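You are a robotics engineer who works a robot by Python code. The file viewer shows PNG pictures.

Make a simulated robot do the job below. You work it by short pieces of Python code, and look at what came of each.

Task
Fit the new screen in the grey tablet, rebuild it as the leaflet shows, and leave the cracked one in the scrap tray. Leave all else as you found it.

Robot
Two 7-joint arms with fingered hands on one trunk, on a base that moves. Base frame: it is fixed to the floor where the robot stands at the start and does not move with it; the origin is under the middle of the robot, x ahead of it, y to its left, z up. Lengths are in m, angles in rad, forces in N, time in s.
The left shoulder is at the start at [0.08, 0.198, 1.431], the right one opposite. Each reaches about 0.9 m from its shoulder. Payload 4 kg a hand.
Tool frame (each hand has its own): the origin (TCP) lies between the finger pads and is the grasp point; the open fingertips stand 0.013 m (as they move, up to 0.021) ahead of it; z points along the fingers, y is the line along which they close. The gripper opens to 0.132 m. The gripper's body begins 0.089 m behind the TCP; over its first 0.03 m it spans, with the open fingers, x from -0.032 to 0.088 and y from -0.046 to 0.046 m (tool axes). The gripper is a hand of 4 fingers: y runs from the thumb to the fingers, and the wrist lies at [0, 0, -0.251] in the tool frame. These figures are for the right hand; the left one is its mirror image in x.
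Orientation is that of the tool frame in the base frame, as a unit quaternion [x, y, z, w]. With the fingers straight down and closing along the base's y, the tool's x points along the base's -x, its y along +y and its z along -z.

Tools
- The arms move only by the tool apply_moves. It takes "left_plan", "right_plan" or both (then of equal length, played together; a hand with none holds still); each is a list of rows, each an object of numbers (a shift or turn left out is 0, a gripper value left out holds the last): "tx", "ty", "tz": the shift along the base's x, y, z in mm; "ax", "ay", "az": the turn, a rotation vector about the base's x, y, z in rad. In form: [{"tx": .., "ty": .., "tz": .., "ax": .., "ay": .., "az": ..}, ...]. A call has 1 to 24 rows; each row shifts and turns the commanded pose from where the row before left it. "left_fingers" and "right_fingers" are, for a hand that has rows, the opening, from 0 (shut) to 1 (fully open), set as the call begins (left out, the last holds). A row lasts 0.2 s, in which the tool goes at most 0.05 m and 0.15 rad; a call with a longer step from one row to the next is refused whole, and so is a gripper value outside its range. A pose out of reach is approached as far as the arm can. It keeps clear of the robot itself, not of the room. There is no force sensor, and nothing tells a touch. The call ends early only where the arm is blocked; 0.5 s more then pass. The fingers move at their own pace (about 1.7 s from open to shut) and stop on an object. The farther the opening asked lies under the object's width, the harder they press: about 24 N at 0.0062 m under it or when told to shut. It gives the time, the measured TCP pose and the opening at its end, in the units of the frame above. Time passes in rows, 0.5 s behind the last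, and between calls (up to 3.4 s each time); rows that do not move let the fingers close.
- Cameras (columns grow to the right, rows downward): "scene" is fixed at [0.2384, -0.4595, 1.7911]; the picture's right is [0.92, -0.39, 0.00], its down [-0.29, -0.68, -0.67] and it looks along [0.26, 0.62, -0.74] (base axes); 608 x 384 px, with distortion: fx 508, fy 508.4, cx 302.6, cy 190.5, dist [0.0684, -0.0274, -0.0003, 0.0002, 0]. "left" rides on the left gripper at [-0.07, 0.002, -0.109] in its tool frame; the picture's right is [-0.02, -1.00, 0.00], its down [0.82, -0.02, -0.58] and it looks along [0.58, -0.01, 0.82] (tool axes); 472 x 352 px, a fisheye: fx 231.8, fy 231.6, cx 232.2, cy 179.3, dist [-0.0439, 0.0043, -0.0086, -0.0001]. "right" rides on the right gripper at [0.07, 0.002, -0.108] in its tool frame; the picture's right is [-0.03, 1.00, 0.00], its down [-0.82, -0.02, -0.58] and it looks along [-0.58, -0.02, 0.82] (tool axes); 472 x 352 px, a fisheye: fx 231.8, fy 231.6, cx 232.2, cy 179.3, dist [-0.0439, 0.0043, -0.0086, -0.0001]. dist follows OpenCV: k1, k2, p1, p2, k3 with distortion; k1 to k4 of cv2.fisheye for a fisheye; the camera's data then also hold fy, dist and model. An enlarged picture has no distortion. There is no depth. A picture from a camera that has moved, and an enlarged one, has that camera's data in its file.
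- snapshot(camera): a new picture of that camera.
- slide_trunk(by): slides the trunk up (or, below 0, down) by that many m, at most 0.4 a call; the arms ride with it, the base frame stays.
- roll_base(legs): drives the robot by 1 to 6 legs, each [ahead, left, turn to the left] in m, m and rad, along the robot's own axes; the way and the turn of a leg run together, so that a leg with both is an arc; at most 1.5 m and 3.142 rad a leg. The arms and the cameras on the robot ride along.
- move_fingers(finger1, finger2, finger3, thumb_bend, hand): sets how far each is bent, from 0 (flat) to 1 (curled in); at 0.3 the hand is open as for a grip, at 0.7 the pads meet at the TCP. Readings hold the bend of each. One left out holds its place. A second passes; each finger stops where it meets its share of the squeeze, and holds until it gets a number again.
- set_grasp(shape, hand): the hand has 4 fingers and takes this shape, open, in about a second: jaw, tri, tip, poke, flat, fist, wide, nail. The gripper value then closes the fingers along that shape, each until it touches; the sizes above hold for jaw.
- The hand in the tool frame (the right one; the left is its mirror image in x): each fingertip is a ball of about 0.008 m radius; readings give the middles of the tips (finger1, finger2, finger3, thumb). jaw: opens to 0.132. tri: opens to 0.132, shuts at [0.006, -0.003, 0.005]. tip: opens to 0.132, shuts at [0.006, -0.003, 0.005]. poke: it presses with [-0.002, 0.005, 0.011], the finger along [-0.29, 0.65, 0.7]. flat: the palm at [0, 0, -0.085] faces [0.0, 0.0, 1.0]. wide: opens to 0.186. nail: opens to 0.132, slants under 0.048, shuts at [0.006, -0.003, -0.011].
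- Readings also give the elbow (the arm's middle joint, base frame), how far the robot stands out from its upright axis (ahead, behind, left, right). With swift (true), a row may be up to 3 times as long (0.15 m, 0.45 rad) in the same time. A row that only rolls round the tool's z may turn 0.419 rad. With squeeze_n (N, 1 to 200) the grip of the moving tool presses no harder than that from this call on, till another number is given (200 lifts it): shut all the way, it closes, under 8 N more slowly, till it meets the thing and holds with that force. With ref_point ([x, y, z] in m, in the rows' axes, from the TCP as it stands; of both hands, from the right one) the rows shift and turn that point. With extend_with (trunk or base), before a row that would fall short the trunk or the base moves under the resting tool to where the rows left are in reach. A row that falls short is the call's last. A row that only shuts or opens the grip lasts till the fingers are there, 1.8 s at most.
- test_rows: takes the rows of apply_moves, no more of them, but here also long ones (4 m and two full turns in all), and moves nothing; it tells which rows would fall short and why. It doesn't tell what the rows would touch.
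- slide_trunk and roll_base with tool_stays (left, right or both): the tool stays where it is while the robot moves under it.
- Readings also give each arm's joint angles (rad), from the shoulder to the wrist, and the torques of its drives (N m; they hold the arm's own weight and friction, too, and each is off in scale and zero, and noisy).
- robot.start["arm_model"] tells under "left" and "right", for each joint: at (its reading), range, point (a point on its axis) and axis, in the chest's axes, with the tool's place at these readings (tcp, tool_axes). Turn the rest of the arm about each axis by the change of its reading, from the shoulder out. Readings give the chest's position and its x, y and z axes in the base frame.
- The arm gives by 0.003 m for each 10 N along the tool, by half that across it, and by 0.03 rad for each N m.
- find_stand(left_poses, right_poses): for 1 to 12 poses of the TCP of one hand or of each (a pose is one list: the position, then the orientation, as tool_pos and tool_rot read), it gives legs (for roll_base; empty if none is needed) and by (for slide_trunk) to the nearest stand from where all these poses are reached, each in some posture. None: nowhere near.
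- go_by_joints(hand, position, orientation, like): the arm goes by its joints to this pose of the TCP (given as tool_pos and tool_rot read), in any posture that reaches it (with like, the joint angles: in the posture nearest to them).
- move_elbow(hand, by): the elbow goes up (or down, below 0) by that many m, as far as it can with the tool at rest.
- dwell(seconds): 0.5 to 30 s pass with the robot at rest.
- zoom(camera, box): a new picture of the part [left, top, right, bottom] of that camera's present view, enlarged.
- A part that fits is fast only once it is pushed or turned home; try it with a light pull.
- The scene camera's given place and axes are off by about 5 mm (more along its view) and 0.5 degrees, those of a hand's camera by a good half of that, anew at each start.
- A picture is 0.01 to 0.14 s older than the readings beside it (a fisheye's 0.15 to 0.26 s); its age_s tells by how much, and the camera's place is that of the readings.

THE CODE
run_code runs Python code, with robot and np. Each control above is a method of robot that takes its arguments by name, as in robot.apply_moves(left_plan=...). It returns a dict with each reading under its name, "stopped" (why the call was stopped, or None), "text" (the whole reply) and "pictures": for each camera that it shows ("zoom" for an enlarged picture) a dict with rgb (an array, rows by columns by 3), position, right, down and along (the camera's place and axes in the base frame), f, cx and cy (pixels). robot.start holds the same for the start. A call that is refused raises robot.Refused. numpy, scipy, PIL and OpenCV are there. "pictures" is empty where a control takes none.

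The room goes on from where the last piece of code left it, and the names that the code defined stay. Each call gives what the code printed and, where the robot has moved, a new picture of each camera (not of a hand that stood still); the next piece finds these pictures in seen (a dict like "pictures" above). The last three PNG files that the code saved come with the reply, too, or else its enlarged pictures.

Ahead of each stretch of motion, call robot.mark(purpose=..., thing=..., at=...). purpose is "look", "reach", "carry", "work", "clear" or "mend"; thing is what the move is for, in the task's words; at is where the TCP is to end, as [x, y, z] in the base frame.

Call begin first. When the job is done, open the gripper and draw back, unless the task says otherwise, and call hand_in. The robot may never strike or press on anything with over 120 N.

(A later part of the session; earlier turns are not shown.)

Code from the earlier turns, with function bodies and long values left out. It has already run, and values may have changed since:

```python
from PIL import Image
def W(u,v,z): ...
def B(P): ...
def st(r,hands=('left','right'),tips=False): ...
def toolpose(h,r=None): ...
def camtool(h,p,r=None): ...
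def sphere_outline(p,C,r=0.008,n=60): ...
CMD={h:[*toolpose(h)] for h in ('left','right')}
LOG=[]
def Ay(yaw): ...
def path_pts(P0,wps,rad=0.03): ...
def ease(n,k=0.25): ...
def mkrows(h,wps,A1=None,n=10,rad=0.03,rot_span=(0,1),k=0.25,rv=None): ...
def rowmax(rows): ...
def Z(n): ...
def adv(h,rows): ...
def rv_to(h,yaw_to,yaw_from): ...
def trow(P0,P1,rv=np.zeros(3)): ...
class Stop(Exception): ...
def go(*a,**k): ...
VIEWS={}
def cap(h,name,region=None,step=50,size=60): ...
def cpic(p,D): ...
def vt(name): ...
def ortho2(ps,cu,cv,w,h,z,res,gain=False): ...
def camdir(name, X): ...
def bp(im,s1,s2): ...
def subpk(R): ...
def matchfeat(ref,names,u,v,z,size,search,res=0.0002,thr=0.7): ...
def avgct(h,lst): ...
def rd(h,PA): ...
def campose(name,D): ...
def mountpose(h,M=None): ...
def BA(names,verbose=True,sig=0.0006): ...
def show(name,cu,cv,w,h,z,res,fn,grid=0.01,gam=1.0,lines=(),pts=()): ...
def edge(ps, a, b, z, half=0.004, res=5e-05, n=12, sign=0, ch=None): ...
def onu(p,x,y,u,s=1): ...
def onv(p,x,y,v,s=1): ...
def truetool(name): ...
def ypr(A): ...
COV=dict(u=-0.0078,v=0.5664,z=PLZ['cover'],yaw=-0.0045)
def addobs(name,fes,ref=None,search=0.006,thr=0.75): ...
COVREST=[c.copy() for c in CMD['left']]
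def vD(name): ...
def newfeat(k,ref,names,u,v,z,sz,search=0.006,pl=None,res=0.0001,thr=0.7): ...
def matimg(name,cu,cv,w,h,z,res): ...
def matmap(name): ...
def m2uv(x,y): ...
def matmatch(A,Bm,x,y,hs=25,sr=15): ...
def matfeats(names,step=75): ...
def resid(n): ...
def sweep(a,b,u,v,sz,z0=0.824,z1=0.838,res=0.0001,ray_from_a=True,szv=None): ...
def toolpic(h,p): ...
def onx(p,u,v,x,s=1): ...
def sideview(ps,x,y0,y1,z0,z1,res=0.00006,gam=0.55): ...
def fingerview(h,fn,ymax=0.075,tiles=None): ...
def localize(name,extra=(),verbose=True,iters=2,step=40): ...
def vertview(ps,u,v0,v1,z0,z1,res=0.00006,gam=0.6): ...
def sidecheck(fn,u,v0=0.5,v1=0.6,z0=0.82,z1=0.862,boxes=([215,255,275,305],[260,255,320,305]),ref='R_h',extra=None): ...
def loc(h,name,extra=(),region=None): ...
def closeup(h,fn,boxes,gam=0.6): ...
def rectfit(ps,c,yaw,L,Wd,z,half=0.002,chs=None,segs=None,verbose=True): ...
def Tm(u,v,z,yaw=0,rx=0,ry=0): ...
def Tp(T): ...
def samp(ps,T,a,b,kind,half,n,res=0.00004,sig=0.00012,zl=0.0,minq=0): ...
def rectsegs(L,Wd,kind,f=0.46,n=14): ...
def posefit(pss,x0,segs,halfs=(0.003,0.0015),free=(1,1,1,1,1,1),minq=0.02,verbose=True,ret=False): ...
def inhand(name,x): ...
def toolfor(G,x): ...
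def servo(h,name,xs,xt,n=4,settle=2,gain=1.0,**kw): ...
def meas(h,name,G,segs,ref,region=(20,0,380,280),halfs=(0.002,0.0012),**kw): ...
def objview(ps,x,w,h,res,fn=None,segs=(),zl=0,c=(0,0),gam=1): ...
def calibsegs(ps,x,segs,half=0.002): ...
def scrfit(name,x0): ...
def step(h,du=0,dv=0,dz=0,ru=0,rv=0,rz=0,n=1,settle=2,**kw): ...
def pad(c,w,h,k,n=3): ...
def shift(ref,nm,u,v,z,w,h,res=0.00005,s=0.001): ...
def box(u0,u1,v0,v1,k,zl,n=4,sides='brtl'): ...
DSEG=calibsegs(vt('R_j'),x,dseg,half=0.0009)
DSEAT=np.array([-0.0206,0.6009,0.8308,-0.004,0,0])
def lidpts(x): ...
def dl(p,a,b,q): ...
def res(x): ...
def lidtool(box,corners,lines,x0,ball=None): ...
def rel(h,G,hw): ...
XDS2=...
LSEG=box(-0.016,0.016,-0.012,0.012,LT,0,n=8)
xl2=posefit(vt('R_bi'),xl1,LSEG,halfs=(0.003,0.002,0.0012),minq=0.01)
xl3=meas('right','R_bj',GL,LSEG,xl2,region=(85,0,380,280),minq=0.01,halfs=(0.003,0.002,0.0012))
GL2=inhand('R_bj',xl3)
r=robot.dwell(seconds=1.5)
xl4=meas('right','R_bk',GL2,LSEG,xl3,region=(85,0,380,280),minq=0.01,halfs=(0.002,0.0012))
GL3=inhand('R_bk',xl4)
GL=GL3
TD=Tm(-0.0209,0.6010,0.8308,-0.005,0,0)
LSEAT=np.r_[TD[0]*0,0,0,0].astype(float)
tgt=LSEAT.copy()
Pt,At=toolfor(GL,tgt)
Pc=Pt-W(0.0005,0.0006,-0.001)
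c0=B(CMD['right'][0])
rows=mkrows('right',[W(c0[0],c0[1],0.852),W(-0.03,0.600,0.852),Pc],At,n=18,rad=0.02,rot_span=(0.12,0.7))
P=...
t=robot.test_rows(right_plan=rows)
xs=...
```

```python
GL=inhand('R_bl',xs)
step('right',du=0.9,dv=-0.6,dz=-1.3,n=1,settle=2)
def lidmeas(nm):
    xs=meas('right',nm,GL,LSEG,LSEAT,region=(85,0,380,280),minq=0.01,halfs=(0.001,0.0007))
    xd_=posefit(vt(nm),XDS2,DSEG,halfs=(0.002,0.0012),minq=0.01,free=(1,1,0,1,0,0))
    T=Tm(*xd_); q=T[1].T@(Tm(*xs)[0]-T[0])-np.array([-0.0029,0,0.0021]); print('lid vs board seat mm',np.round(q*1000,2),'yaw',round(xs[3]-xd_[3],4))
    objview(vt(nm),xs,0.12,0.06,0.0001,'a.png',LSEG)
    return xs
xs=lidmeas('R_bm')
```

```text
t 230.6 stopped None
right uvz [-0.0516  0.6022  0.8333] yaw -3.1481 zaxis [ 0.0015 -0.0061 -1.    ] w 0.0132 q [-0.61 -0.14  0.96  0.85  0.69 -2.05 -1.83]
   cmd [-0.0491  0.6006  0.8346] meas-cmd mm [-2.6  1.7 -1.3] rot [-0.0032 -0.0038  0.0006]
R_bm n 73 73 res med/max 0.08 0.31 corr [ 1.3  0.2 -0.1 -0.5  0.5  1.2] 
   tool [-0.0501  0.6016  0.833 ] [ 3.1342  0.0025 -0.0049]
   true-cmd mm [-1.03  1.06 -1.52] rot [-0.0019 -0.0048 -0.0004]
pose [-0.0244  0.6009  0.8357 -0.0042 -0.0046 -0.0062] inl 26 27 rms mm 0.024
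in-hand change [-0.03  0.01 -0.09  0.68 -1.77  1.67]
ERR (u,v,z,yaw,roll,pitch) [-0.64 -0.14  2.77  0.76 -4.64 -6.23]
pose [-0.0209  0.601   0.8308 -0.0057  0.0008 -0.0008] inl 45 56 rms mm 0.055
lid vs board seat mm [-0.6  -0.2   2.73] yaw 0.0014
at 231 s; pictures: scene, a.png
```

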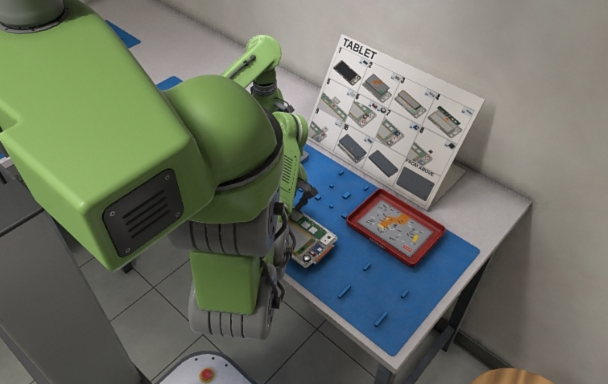

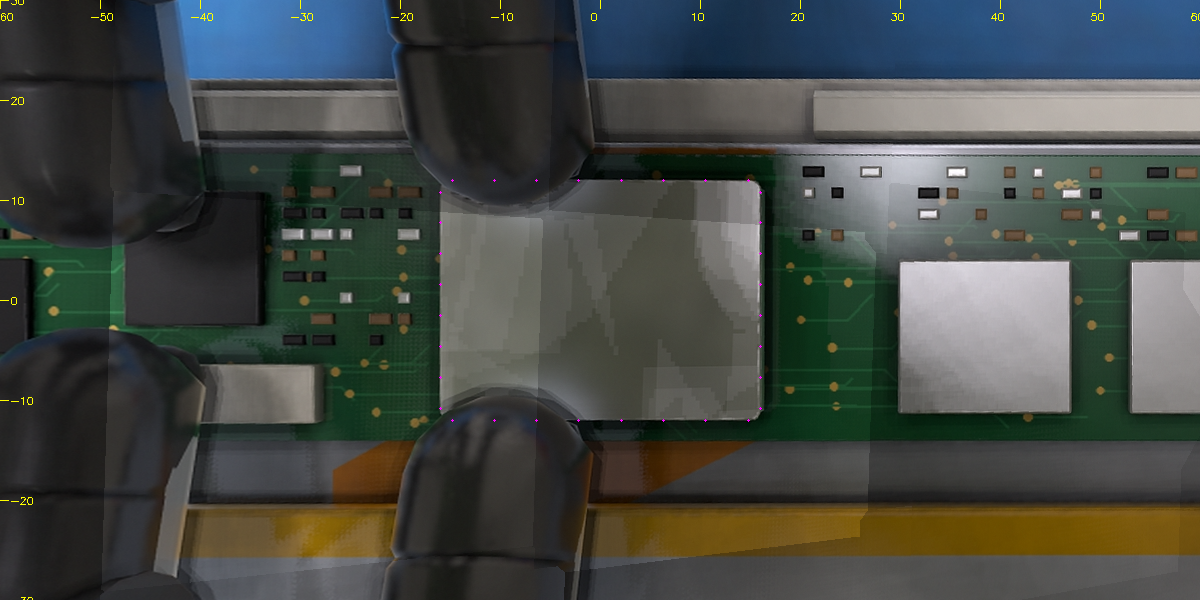

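```python
step('right',du=0.6,dv=0.1,dz=-1.2,n=1,settle=2)
xs=lidmeas('R_bn')
```

```text
t 231.3 stopped None
right uvz [-0.0497  0.6017  0.8321] yaw -3.1481 zaxis [ 0.0015 -0.0061 -1.    ] w 0.0132 q [-0.6  -0.15  0.96  0.86  0.69 -2.05 -1.83]
   cmd [-0.0485  0.6007  0.8334] meas-cmd mm [-1.2  1.  -1.3] rot [-0.0032 -0.0038  0.0006]
R_bn n 75 75 res med/max 0.07 0.33 corr [ 1.8  0.  -0.4 -0.3  1.2  1.4] 
   tool [-0.0494  0.6012  0.8324] [ 3.1341  0.0025 -0.005 ]
   true-cmd mm [-0.92  0.53 -0.99] rot [-0.0021 -0.0048 -0.0005]
pose [-0.0237  0.6004  0.835  -0.0019 -0.0108 -0.007 ] inl 26 28 rms mm 0.023
in-hand change [-0.03 -0.   -0.08  3.11 -7.8   0.95]
ERR (u,v,z,yaw,roll,pitch) [  0.06  -0.59   2.11   3.1  -10.81  -6.97]
pose [-0.0209  0.6011  0.8308 -0.0057  0.0008 -0.0008] inl 45 55 rms mm 0.057
lid vs board seat mm [ 0.11 -0.64  2.06] yaw 0.0038
at 231 s; pictures: scene, a.png
```

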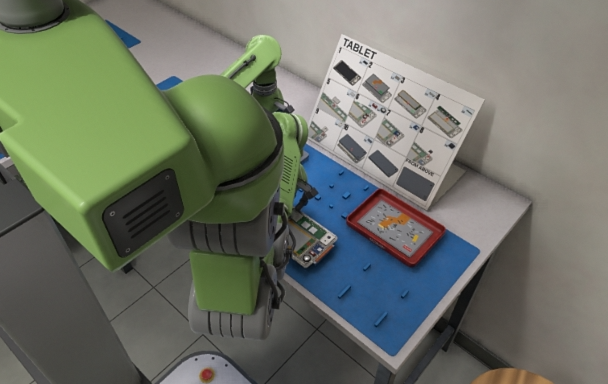

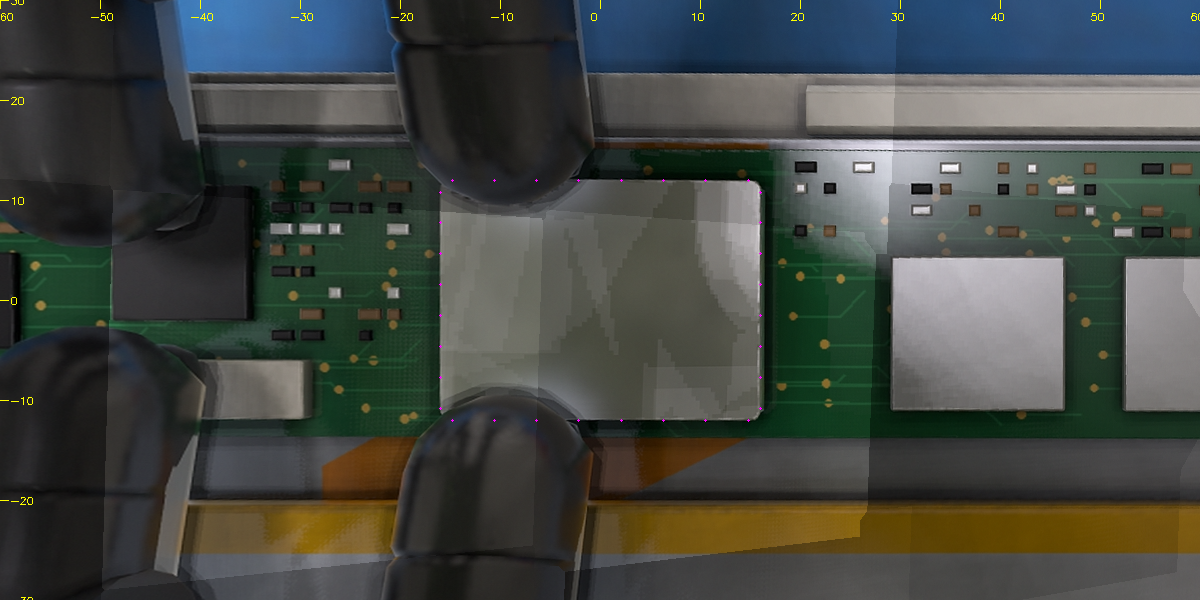

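```python
step('right',du=0.0,dv=0.65,dz=-0.6,n=1,settle=2)
xs=lidmeas('R_bo')
```

```text
t 232.0 stopped None
right uvz [-0.0499  0.6031  0.8324] yaw -3.1481 zaxis [ 0.0015 -0.0061 -1.    ] w 0.0132 q [-0.6  -0.14  0.96  0.85  0.69 -2.05 -1.84]
   cmd [-0.0485  0.6013  0.8328] meas-cmd mm [-1.5  1.8 -0.4] rot [-0.0032 -0.0038  0.0006]
R_bo n 72 72 res med/max 0.07 0.33 corr [-0.6 -0.6  0.7 -0.7  0.9  0.6] 
   tool [-0.0485  0.602   0.8316] [ 3.1337  0.0027 -0.0054]
   true-cmd mm [-0.06  0.72 -1.15] rot [-0.0024 -0.005  -0.0008]
pose [-0.0229  0.6013  0.8343 -0.0067 -0.0018 -0.0068] inl 26 28 rms mm 0.024
in-hand change [-0.03  0.01 -0.09 -1.35  1.56  1.32]
ERR (u,v,z,yaw,roll,pitch) [ 0.93  0.26  1.35 -1.73 -1.81 -6.81]
pose [-0.021   0.6011  0.8308 -0.0059  0.0008 -0.0008] inl 47 56 rms mm 0.058
lid vs board seat mm [0.99 0.19 1.3 ] yaw -0.0008
at 232 s; pictures: scene, a.png
```

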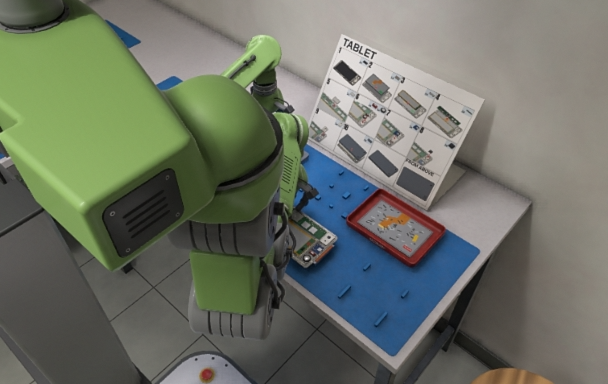

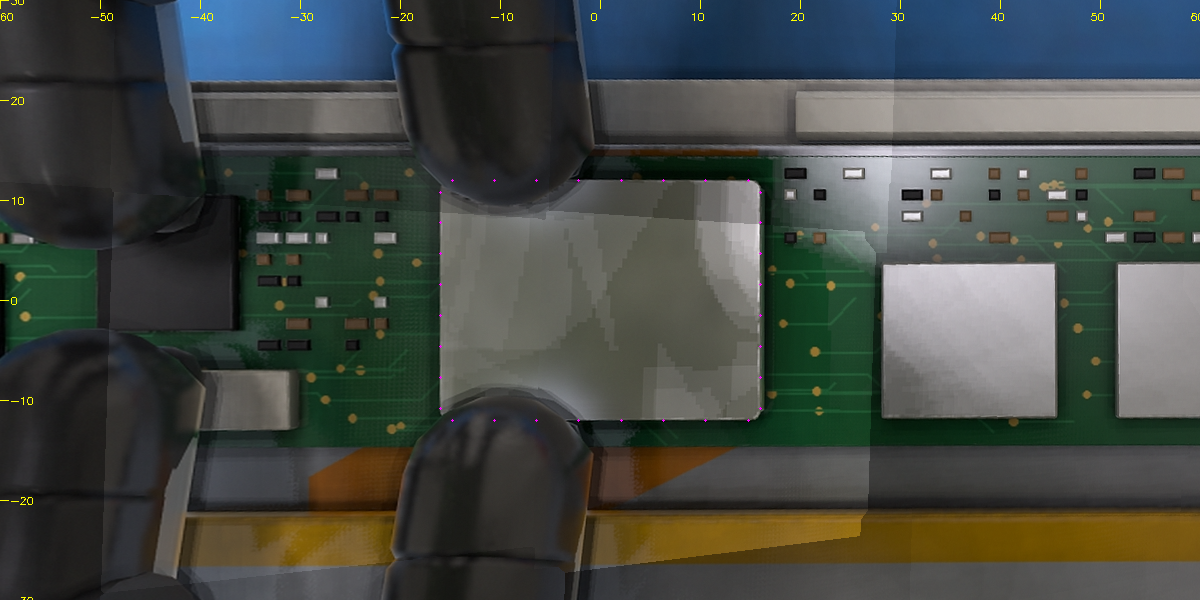

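```python
step('right',du=-0.7,dv=-0.1,dz=-0.4,n=1,settle=2)
xs=lidmeas('R_bp')
```

```text
t 232.7 stopped None
right uvz [-0.0513  0.6023  0.8314] yaw -3.1481 zaxis [ 0.0015 -0.0061 -1.    ] w 0.0132 q [-0.6  -0.14  0.95  0.85  0.69 -2.05 -1.84]
   cmd [-0.0492  0.6012  0.8324] meas-cmd mm [-2.1  1.1 -1. ] rot [-0.0032 -0.0038  0.0006]
R_bp n 74 74 res med/max 0.08 0.53 corr [0.5 0.9 0.2 0.4 1.7 0.8] 
   tool [-0.05    0.6023  0.8311] [ 3.1343  0.0027 -0.0051]
   true-cmd mm [-0.78  1.12 -1.23] rot [-0.0022 -0.005  -0.0002]
pose [-0.0243  0.6016  0.8338 -0.0043 -0.007  -0.0068] inl 26 28 rms mm 0.021
in-hand change [-0.02  0.01 -0.05  0.53 -3.91  1.3 ]
ERR (u,v,z,yaw,roll,pitch) [-0.48  0.57  0.9   0.74 -7.05 -6.84]
pose [-0.0209  0.6012  0.8308 -0.0053  0.0008 -0.0008] inl 46 55 rms mm 0.057
lid vs board seat mm [-0.47  0.39  0.85] yaw 0.001
at 233 s; pictures: scene, a.png
```

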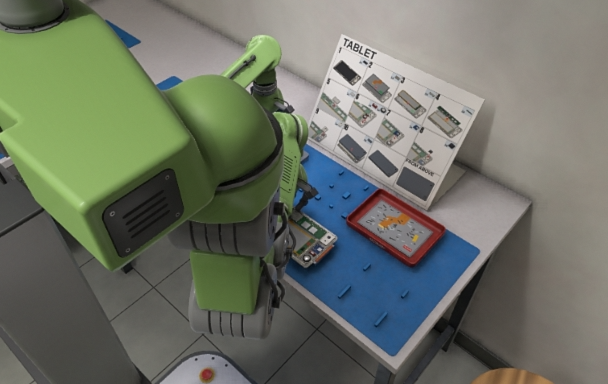

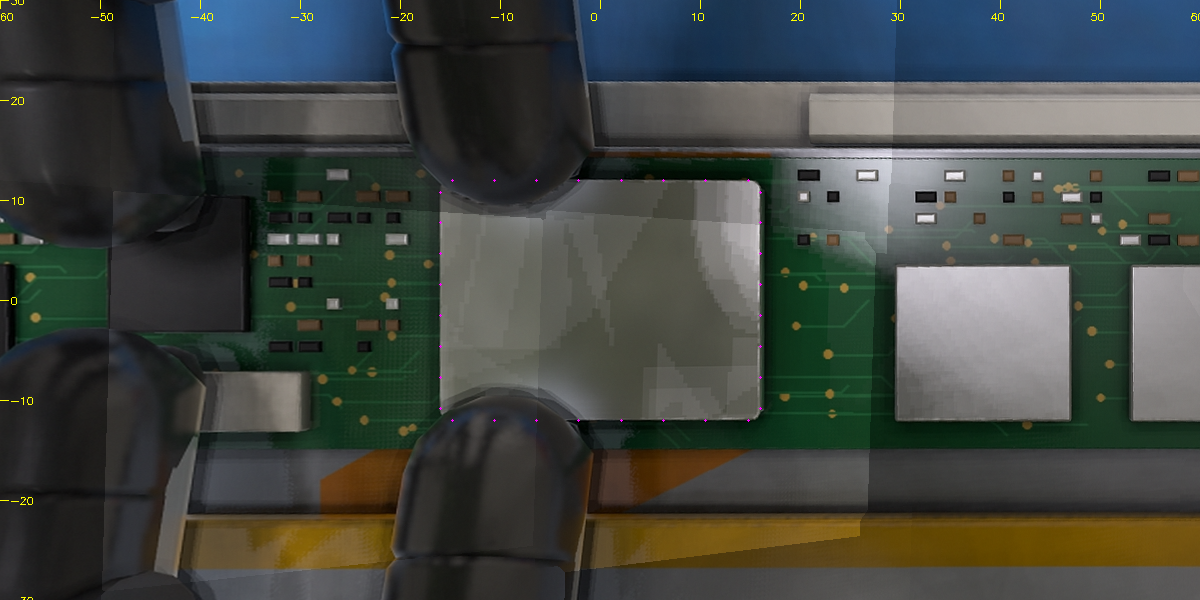

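```python
step('right',du=0.2,dv=-0.3,dz=-1.2,n=1,settle=2,tips=True)
xs=lidmeas('R_bq')
```

```text
t 233.5 stopped None
right uvz [-0.0513  0.6019  0.8311] yaw -3.1464 zaxis [ 0.0015 -0.0061 -1.    ] w 0.0133 q [-0.6  -0.14  0.95  0.85  0.69 -2.05 -1.84]
   tips [[0.018, 0.0168, -0.0108], [-0.0181, 0.0107, -0.0119], [-0.0178, -0.0126, -0.0134], [0.0174, -0.0174, -0.0097]] tq [-0.32, 8.6, 17.63, 8.22, -0.01, 0.0, 0.07]
   cmd [-0.049   0.6009  0.8312] meas-cmd mm [-2.3  0.9 -0.1] rot [-0.0032 -0.0038  0.0022]
R_bq n 74 74 res med/max 0.08 0.28 corr [ 0.2  0.5 -0.2  0.8  1.7  0.6] 
   tool [-0.05    0.6015  0.831 ] [ 3.1345  0.0026 -0.005 ]
   true-cmd mm [-1.04  0.55 -0.14] rot [-0.0021 -0.0049 -0.0001]
pose [-0.0244  0.6011  0.8337 -0.0031 -0.0253 -0.006 ] inl 27 29 rms mm 0.023
in-hand change [ -0.03   0.4   -0.01   1.58 -22.32   2.01]
ERR (u,v,z,yaw,roll,pitch) [ -0.55   0.09   0.83   1.94 -25.3   -6.  ]
pose [-0.0209  0.6012  0.8308 -0.0051  0.0008 -0.0008] inl 46 55 rms mm 0.059
lid vs board seat mm [-0.52 -0.08  0.78] yaw 0.0021
at 234 s; pictures: scene, a.png
```

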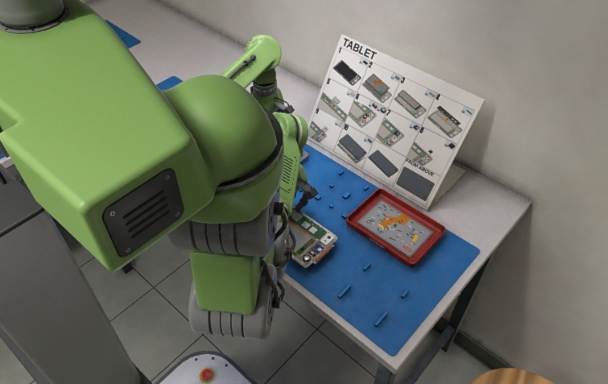

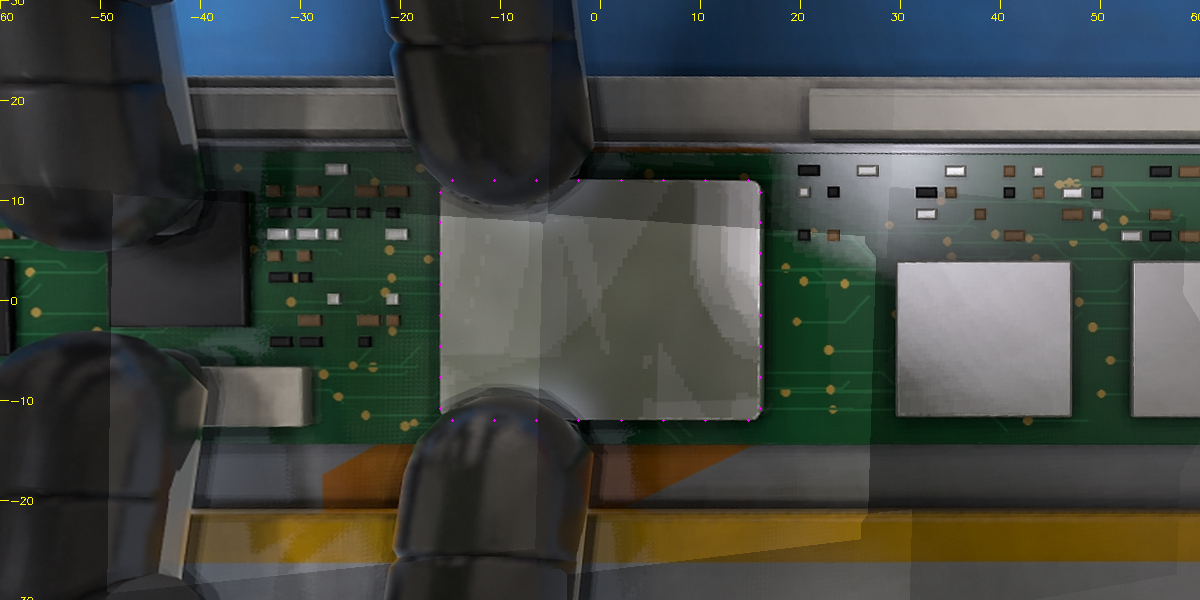

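```python
robot.mark(purpose='clear',thing='shield lid',at=list(CMD['right'][0]+np.array([0,0,0.008])))
go(right=Z(4),right_fingers=0.0215/0.132,tips=True)
xs=lidmeas('R_br')
rel('right',inhand('R_br',xs),0.012)
```

```text
t 235.4 stopped None
right uvz [-0.0514  0.6019  0.8315] yaw -3.1464 zaxis [ 0.0015 -0.0061 -1.    ] w 0.0217 q [-0.6  -0.14  0.95  0.85  0.69 -2.05 -1.84]
   tips [[0.018, 0.0225, -0.0113], [-0.0182, 0.0148, -0.0118], [-0.0182, -0.0156, -0.012], [0.018, -0.0217, -0.0092]] tq [-0.24, 8.42, 16.13, 6.58, 0.22, 0.06, 0.07]
   cmd [-0.049   0.6009  0.8312] meas-cmd mm [-2.4  1.   0.3] rot [-0.0032 -0.0038  0.0022]
R_br n 77 77 res med/max 0.09 0.7 corr [-0.   0.9  0.1  0.4  1.6  0.8] 
   tool [-0.05    0.6019  0.8312] [ 3.135  0.003 -0.006]
   true-cmd mm [-1.06  0.97  0.06] rot [-0.0031 -0.0052  0.0004]
pose [-0.0243  0.6016  0.8327 -0.0013 -0.0007 -0.0086] inl 32 32 rms mm 0.022
in-hand change [ 0.01  0.41 -1.21  2.82  3.35 -0.24]
ERR (u,v,z,yaw,roll,pitch) [-0.52  0.54 -0.16  3.68 -0.7  -8.63]
pose [-0.0209  0.6012  0.8308 -0.0047  0.0008 -0.0008] inl 48 58 rms mm 0.058
lid vs board seat mm [-0.54  0.32 -0.21] yaw 0.0034
tips in part frame (x, outside edge, above top): [(np.float64(-7.8), np.float64(10.2), np.float64(10.0)), (np.float64(-43.9), np.float64(2.3), np.float64(10.7)), (np.float64(-43.8), np.float64(4.1), np.float64(10.7)), (np.float64(-7.5), np.float64(9.9), np.float64(7.7))]
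at 235 s; pictures: scene, right, a.png
```

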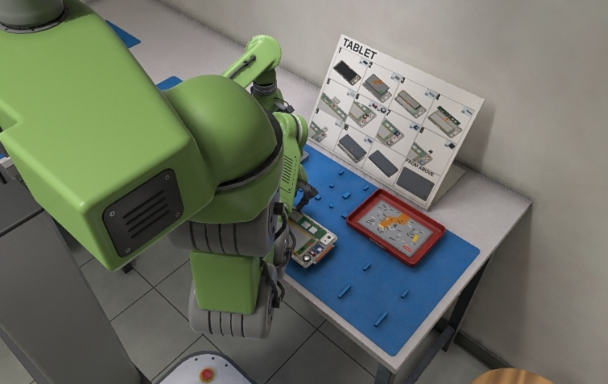

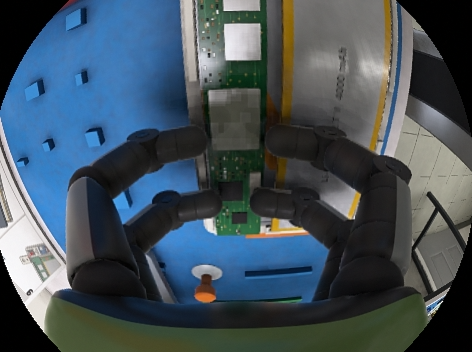

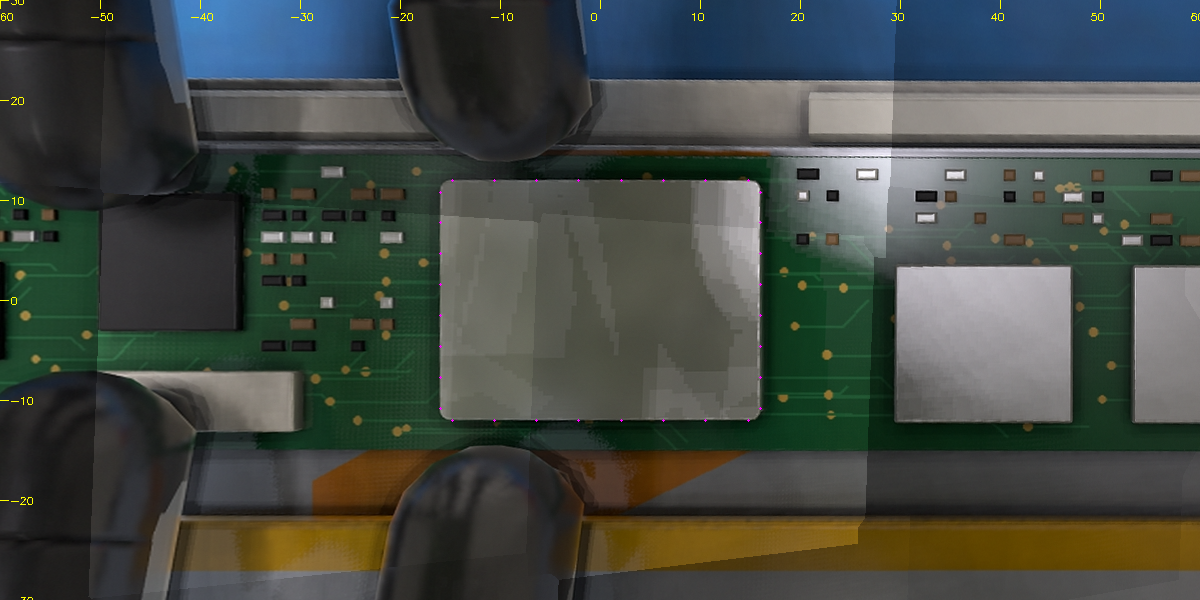

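```python
XLS=xs.copy()
c0=B(CMD['right'][0])
step('right',dz=7,n=2,settle=0)
robot.mark(purpose='work',thing='shield lid',at=list(W(-0.0415,0.6008,0.833)))
rows=mkrows('right',[W(-0.0415,0.6008,0.8395)],None,n=3)+Z(1)
go(right=rows,right_fingers=0.006/0.132,tips=True)
P,A=loc('right','R_bs',region=(85,0,380,280))
xs=posefit(vt('R_bs'),XLS,LSEG,halfs=(0.001,0.0007),minq=0.01); print((xs-XLS)*1000)
rel('right',inhand('R_bs',XLS),0.012)
objview(vt('R_bs'),XLS,0.12,0.06,0.0001,'a.png',LSEG)
```

```text
t 236.3 stopped None
right uvz [-0.052   0.6015  0.8373] yaw -3.1481 zaxis [-0.0012 -0.0055 -1.    ] w 0.0215 q [-0.6  -0.15  0.97  0.86  0.7  -2.07 -1.82]
   cmd [-0.049   0.6009  0.8382] meas-cmd mm [-3.   0.6 -0.9] rot [-0.0026 -0.0011  0.0005]
t 237.6 stopped None
right uvz [-0.0435  0.6021  0.8396] yaw -3.1481 zaxis [ 0.0015 -0.0061 -1.    ] w 0.0053 q [-0.59 -0.17  0.98  0.87  0.7  -2.08 -1.84]
   tips [[0.0182, 0.0105, -0.0111], [-0.0178, 0.0112, -0.011], [-0.0184, -0.0102, -0.011], [0.0179, -0.0103, -0.0119]] tq [-0.11, 9.64, 18.4, 8.33, -0.06, 0.04, -0.01]
   cmd [-0.0415  0.6008  0.8395] meas-cmd mm [-2.   1.3  0.1] rot [-0.0032 -0.0038  0.0006]
R_bs n 75 75 res med/max 0.08 0.27 corr [ 1.5 -0.7 -0.2 -0.1  1.1  0.8] 
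   tool [-0.0422  0.6027  0.8381] [ 3.1341  0.0019 -0.0049]
   true-cmd mm [-0.69  1.86 -1.44] rot [-0.002  -0.0041 -0.0004]
pose [-0.0243  0.6015  0.8328  0.0015 -0.0111 -0.0052] inl 22 24 rms mm 0.015
[ -0.0059  -0.0224   0.0477   2.7826 -10.3948   3.4529]
tips in part frame (x, outside edge, above top): [(np.float64(0.4), np.float64(-2.5), np.float64(16.5)), (np.float64(-35.6), np.float64(-2.0), np.float64(16.6)), (np.float64(-36.1), np.float64(-0.6), np.float64(16.5)), (np.float64(0.2), np.float64(-0.7), np.float64(17.2))]
at 238 s; pictures: scene, right, a.png
```

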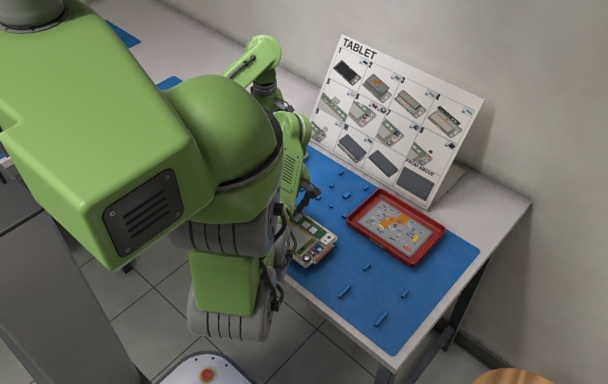

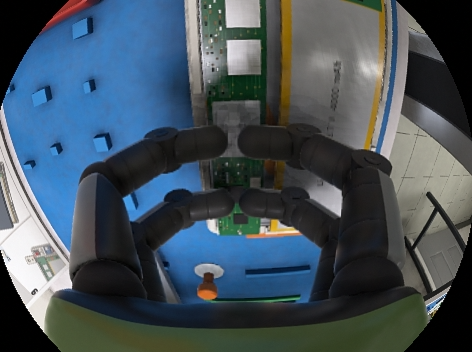

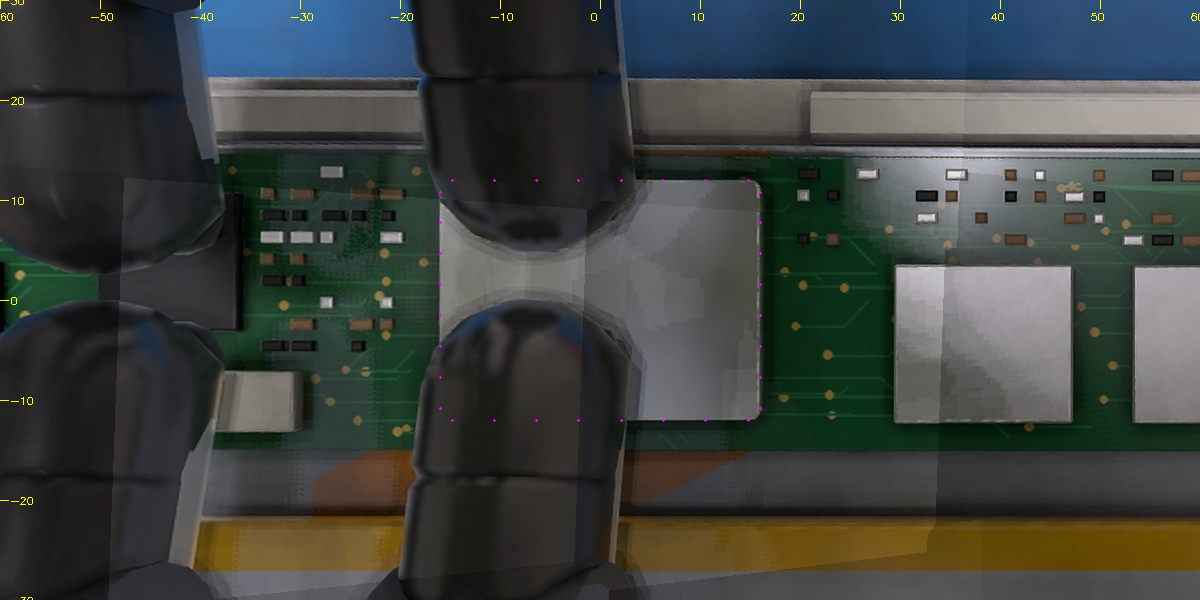

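```python
step('right',dv=-0.7,dz=-8.8,n=3,settle=2,tips=True)
P,A=loc('right','R_bt',region=(85,0,380,280))
xs=posefit(vt('R_bt'),XLS,LSEG,halfs=(0.001,0.0007),minq=0.01); print((xs-XLS)*1000)
objview(vt('R_bt'),XLS,0.12,0.06,0.0001,'a.png',LSEG)
robot.mark(purpose='clear',thing='shield lid',at=list(W(0.26,0.60,0.93)))
step('right',dz=12,n=2,settle=1,tips=True)
P,A=loc('right','R_bu',region=(85,0,380,280))
xs=posefit(vt('R_bu'),XLS,LSEG,halfs=(0.001,0.0007),minq=0.01); print((xs-XLS)*1000)
xd_=posefit(vt('R_bu'),XDS2,DSEG,halfs=(0.002,0.0012),minq=0.01); print((xd_-np.array(DSEAT))*1000)
objview(vt('R_bu'),XLS,0.12,0.06,0.0001,'b.png',LSEG)
```

```text
t 238.7 stopped None
right uvz [-0.0426  0.6015  0.8306] yaw -3.1481 zaxis [ 0.0021 -0.0034 -1.    ] w 0.0056 q [-0.59 -0.16  0.96  0.87  0.69 -2.05 -1.85]
   tips [[0.0183, 0.0114, -0.0113], [-0.0178, 0.0112, -0.011], [-0.0182, -0.0109, -0.0112], [0.0179, -0.0103, -0.0119]] tq [-0.17, 7.88, 16.75, 7.5, -0.07, -0.06, 0.01]
   cmd [-0.0415  0.6001  0.8307] meas-cmd mm [-1.1  1.4 -0.1] rot [-0.0005 -0.0044  0.0006]
R_bt n 74 74 res med/max 0.08 0.56 corr [ 1.1  0.8  1.4 -0.9 -0.1  0.7] 
   tool [-0.0421  0.602   0.8312] [ 3.1341  0.0014 -0.0038]
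   true-cmd mm [-0.57  1.88  0.53] rot [-0.0009 -0.0037 -0.0005]
pose [-0.0241  0.6015  0.8327 -0.0004 -0.0039 -0.0035] inl 24 24 rms mm 0.018
[ 0.1829 -0.0641 -0.0709  0.9495 -3.2363  5.1517]
t 239.5 stopped None
right uvz [-0.0419  0.5999  0.8418] yaw -3.1481 zaxis [-0.0006 -0.0028 -1.    ] w 0.0056 q [-0.59 -0.18  1.    0.88  0.71 -2.09 -1.83]
   tips [[0.0183, 0.0114, -0.0113], [-0.0178, 0.0112, -0.011], [-0.0182, -0.0109, -0.0112], [0.0179, -0.0103, -0.0119]] tq [-0.08, 9.72, 17.73, 8.12, -0.01, 0.0, -0.01]
   cmd [-0.0415  0.6001  0.8427] meas-cmd mm [-0.4 -0.2 -0.9] rot [ 0.0001 -0.0017  0.0005]
R_bu n 80 80 res med/max 0.08 0.55 corr [0.8 2.7 0.8 0.2 0.1 2.3] 
   tool [-0.0412  0.6002  0.8396] [ 3.1347  0.0021 -0.0042]
   true-cmd mm [ 0.3   0.14 -3.09] rot [-0.0013 -0.0044  0.0002]
pose [-0.0239  0.6012  0.833   0.0002 -0.0044 -0.0071] inl 22 22 rms mm 0.021
[ 0.4207 -0.3783  0.2634  1.4928 -3.6937  1.5195]
pose [-0.0208  0.6012  0.8307 -0.0047  0.0001  0.0021] inl 55 62 rms mm 0.043
[-0.2211  0.2578 -0.0948 -0.7454  0.0586  2.126 ]
at 240 s; pictures: scene, right, a.png, b.png
```

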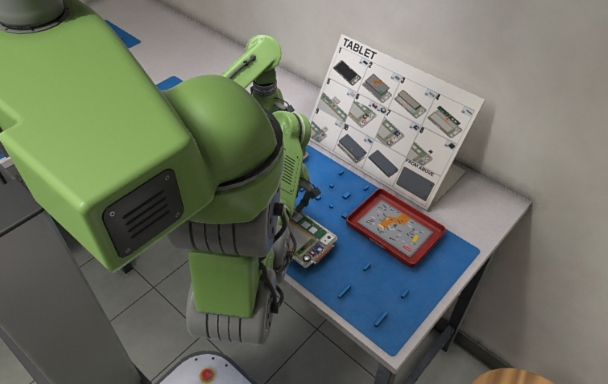

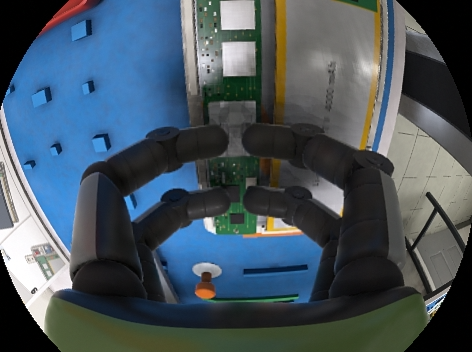

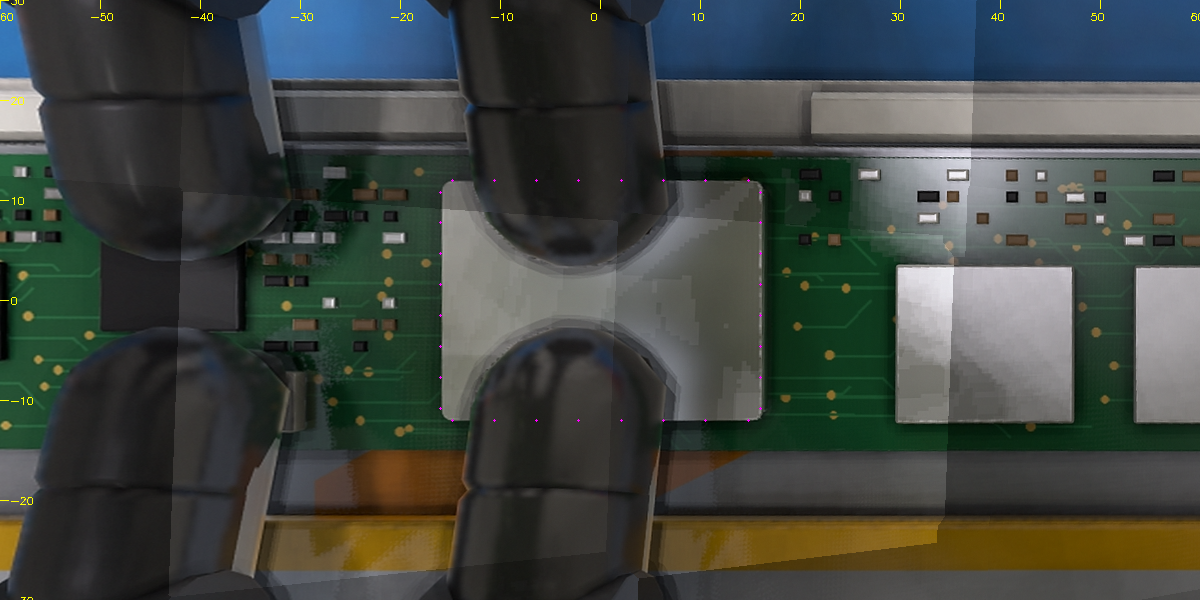

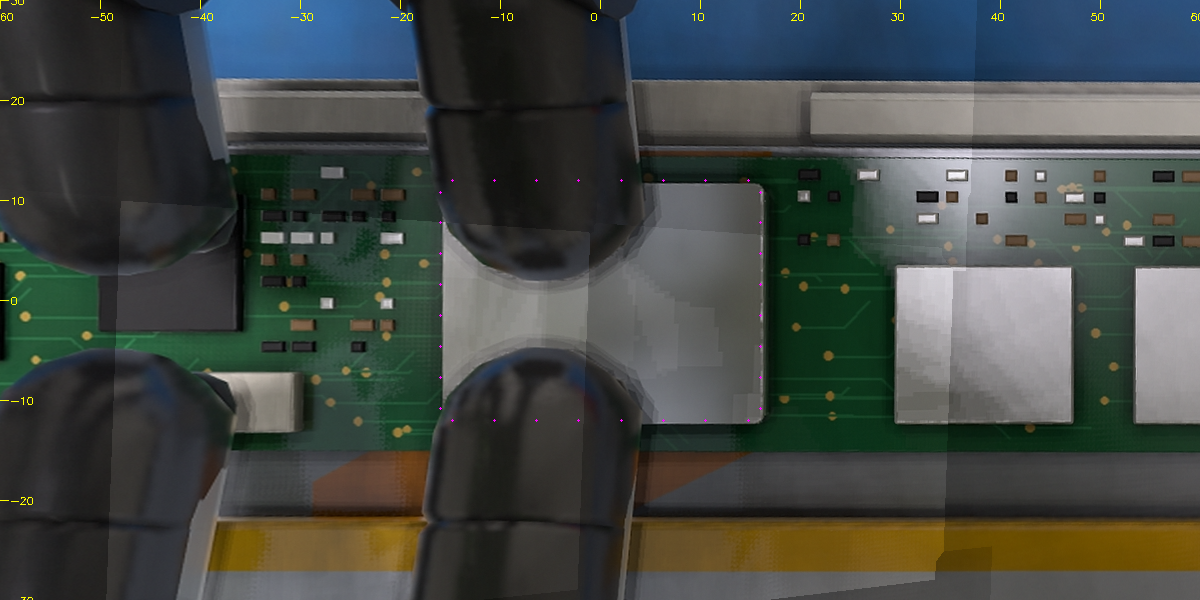

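```python
for k,vw in VIEWS.items():
    if vw['h']=='left' or k in ('R_a','R_b','R_c','R_d','R_e','R_f'):
        try:
            P,A=truetool(k); print(k,vw['h'],np.round(B(P),4),np.round(ypr(A),4),'cmd',np.round(B(vw['cmd'][0]),4),len(vw['tiles']))
        except Exception as e: print(k,e)
print(COV, COVREST)
ims=[Image.fromarray(VIEWS[k]['base']['rgb']) for k in ('L_a','L_b','L_c','L_d','L_e','R_d') if k in VIEWS]
Image.fromarray(np.vstack([np.hstack([np.array(i) for i in ims[:3]]),np.hstack([np.array(i) for i in ims[3:6]])])).save('a.png')
for t,d in LOG[:16]: print(t,np.round(B(d['left'][0]),4),np.round(B(d['left'][2]),4),'|',np.round(B(d['right'][0]),4))
```

```text
R_a 'cmd'
R_b 'cmd'
R_c right [0.0143 0.4913 0.9143] [ 1.7048 -0.     -0.0043] cmd [0.0141 0.4911 0.9138] 20
L_a left [-0.0098  0.5618  0.9196] [ 0.0007 -0.0009 -0.0015] cmd [-0.011   0.5623  0.92  ] 25
R_d right [0.2354 0.5789 0.9146] [ 3.135  -0.0064 -0.0033] cmd [0.235 0.58  0.915] 20
L_0 'cmd'
L_b left [-0.0084  0.5657  0.8413] [ 0.0014 -0.0017 -0.0031] cmd [-0.0078  0.5664  0.8412] 25
L_c left [-0.0087  0.566   0.8419] [ 0.0016 -0.0003 -0.0019] cmd [-0.0078  0.5664  0.8412] 5
R_e right [0.2348 0.5776 0.9152] [ 3.1351 -0.0063 -0.0036] cmd [0.2351 0.5786 0.9149] 12
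L_d left [-0.2551  0.7424  0.8221] [-0.0012 -0.0016  0.0007] cmd [-0.2537  0.7412  0.8212] 20
L_e left [-0.2526  0.7417  0.8204] [ 0.0019  0.0004 -0.0022] cmd [-0.2537  0.7412  0.8212] 5
R_f right [-0.0179  0.5935  0.8905] [-3.1407  0.0006 -0.0018] cmd [-0.015  0.595  0.89 ] 48
L_f left [-0.0186  0.6007  0.8482] [ 0.001  -0.0006 -0.002 ] cmd [-0.019  0.601  0.848] 30
L_g left [-0.0199  0.552   0.8454] [-0.0068 -0.0013  0.0024] cmd [-0.019   0.5498  0.846 ] 30
L_h left [-0.0207  0.5492  0.8448] [-0.0069 -0.0016 -0.    ] cmd [-0.019   0.5498  0.846 ] 25
L_i left [-0.0182  0.5508  0.834 ] [-0.0072  0.0063  0.0035] cmd [-0.019  0.55   0.832] 25
L_m left [-0.2535  0.5658  0.8702] [-0.0072  0.0065  0.0048] cmd [-0.255  0.565  0.87 ] 20
L_n left [-0.2502  0.5562  0.8199] [-0.0075  0.0058  0.0059] cmd [-0.2506  0.5555  0.8193] 30
L_o left [-0.2512  0.5557  0.8123] [-0.0069  0.0057  0.0055] cmd [-0.2516  0.5555  0.8121] 30
L_p left [-0.2517  0.5562  0.8112] [-0.0065  0.0052  0.0052] cmd [-0.2516  0.5555  0.8097] 30
L_q left [-0.2512  0.5571  0.8163] [-0.0072  0.0055  0.0052] cmd [-0.2516  0.5565  0.8167] 30
L_r left [-0.2508  0.5577  0.8113] [-0.0073  0.0046  0.0072] cmd [-0.2516  0.5565  0.808 ] 30
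L_s left [-0.2514  0.5577  0.8221] [-0.0073  0.005   0.005 ] cmd [-0.2516  0.5565  0.823 ] 30
L_t left [-0.2513  0.5571  0.8255] [-0.0069  0.0051  0.0063] cmd [-0.2516  0.5565  0.826 ] 30
L_u left [-0.2492  0.561   0.8275] [-0.0765  0.0001 -0.0059] cmd [-0.2498  0.5599  0.8272] 30
L_v left [-0.2504  0.562   0.8256] [-0.0878 -0.0015 -0.0008] cmd [-0.2498  0.5599  0.8242] 30
L_w left [-0.2491  0.561   0.8326] [-0.0886 -0.0015 -0.0065] cmd [-0.2498  0.5599  0.8332] 30
L_x left [-0.0205  0.5514  0.8521] [ 0.0014 -0.0018 -0.0008] cmd [-0.0208  0.5507  0.8515] 30
L_y left [-0.0213  0.5509  0.8475] [ 0.0011 -0.0033  0.0011] cmd [-0.0212  0.5504  0.8467] 30
L_z left [-0.0212  0.5513  0.8474] [ 0.0008 -0.0036  0.0009] cmd [-0.0212  0.5504  0.8431] 30
L_aa left [-0.0204  0.5511  0.8475] [ 0.0013 -0.0056  0.0003] cmd [-0.0187  0.5504  0.8467] 30
L_ab left [-0.0214  0.5533  0.8557] [ 0.0017 -0.0014 -0.0004] cmd [-0.0205  0.551   0.856 ] 30
{'u': -0.0078, 'v': 0.5664, 'z': np.float64(0.8360612927486715), 'yaw': -0.0045} [array([0.5658, 0.5419, 0.8212]), array([[-0.4164,  0.9092,  0.    ],
       [ 0.9092,  0.4164,  0.    ],
       [-0.    , -0.    , -1.    ]])]
3.4 [-0.011   0.5623  1.    ] [-0.3325  0.4644  0.9387] | [0.235 0.58  0.995]
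9.3 [-0.011   0.5623  0.92  ] [-0.0103  0.5614  0.9196] | [0.235 0.58  0.915]
11.1 [-0.0078  0.5664  0.8412] [-0.0083  0.565   0.8403] | [0.2351 0.5786 0.9149]
12.6 [-0.0078  0.5664  0.8412] [-0.0083  0.5651  0.8407] | [0.2351 0.5786 0.9149]
13.9 [-0.0078  0.5664  0.8492] [-0.0081  0.5672  0.8492] | [0.2351 0.5786 0.9149]
18.6 [-0.2537  0.7412  0.8212] [-0.2555  0.7431  0.8217] | [0.2351 0.5786 0.9149]
20.7 [-0.2537  0.7412  0.8212] [-0.2525  0.7416  0.8198] | [0.2351 0.5786 0.9149]
23.9 [-0.2537  0.73    0.885 ] [-0.255   0.7306  0.8838] | [-0.015  0.595  0.89 ]
26.7 [-0.2537  0.73    0.885 ] [-0.255   0.7307  0.8838] | [-0.015  0.6    0.872]
28.4 [-0.2537  0.73    0.885 ] [-0.2549  0.7306  0.8838] | [-0.0215  0.5497  0.858 ]
31.2 [-0.2537  0.73    0.885 ] [-0.255   0.7307  0.8838] | [-0.0215  0.5497  0.858 ]
36.5 [-0.019  0.601  0.848] [-0.0187  0.6008  0.8489] | [0.19  0.595 0.875]
38.2 [-0.019   0.5498  0.846 ] [-0.0203  0.5487  0.8445] | [0.1903 0.5944 0.8759]
40.6 [-0.019  0.55   0.832] [-0.0182  0.551   0.8349] | [0.1903 0.5944 0.8759]
41.0 [-0.019   0.55    0.8302] [-0.0181  0.5511  0.8349] | [0.1903 0.5944 0.8759]
41.7 [-0.019   0.55    0.8302] [-0.0189  0.5519  0.8349] | [0.1903 0.5944 0.8759]
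at 240 s; pictures: a.png
```

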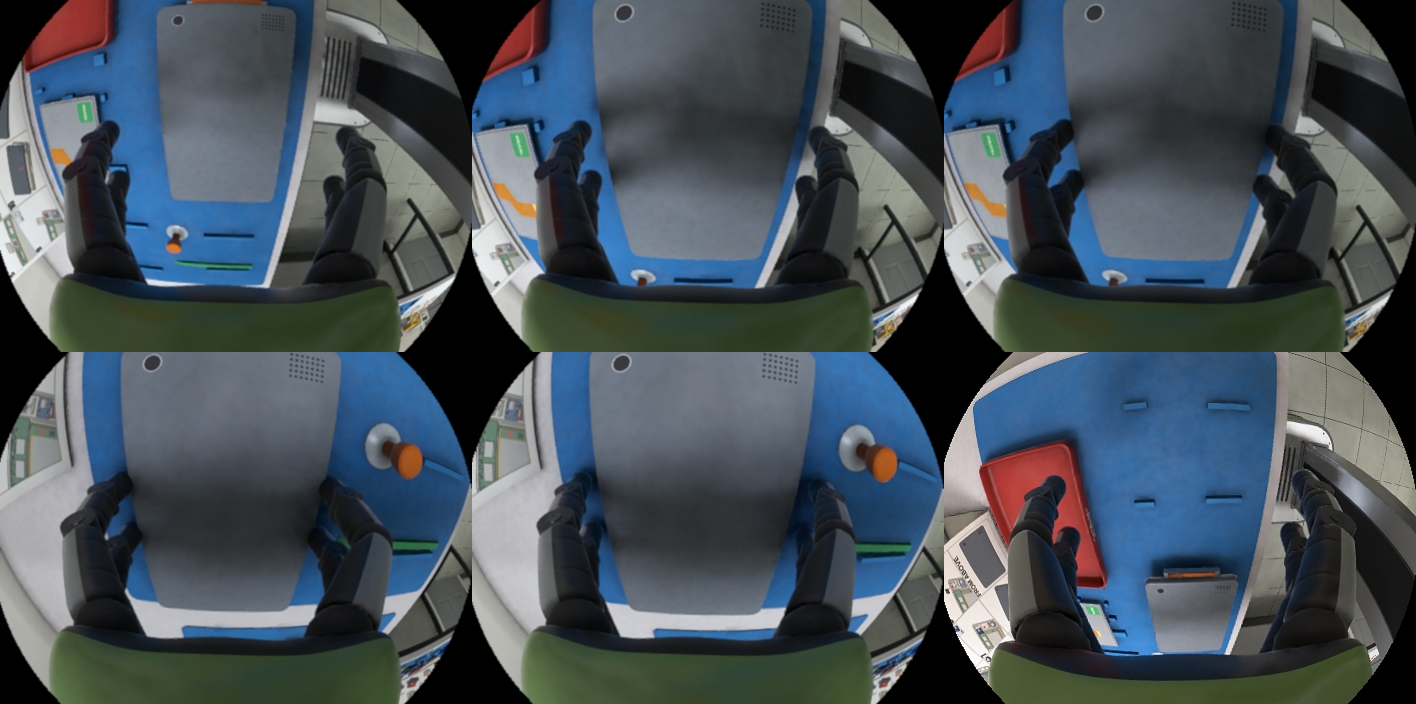

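```python
CSEAT=np.array([-0.0077,0.5666,0.8354,-0.0045,0,0])
a=objview(vt('L_b'),CSEAT,0.23,0.14,0.00018,None)
b=objview(vt('L_a'),CSEAT,0.23,0.14,0.00018,None)
Image.fromarray(np.vstack([a,b])).save('a.png')
P,A=loc('left','L_ac',region=(85,0,400,280))
objview(vt('L_ac'),[-0.254,0.742,0.816,-0.004,0,0],0.25,0.16,0.00018,'b.png')
```

```text
L_ac n 97 97 res med/max 0.09 0.7 corr [-0.  -0.1  2.1 -0.1 -0.3  1. ] 
   tool [-0.2536  0.7408  0.8678] [ 0.0014 -0.0001 -0.0048]
   true-cmd mm [-0.49  0.15 -0.59] rot [-0.001  -0.0021  0.0006]
at 240 s; pictures: a.png, b.png
```

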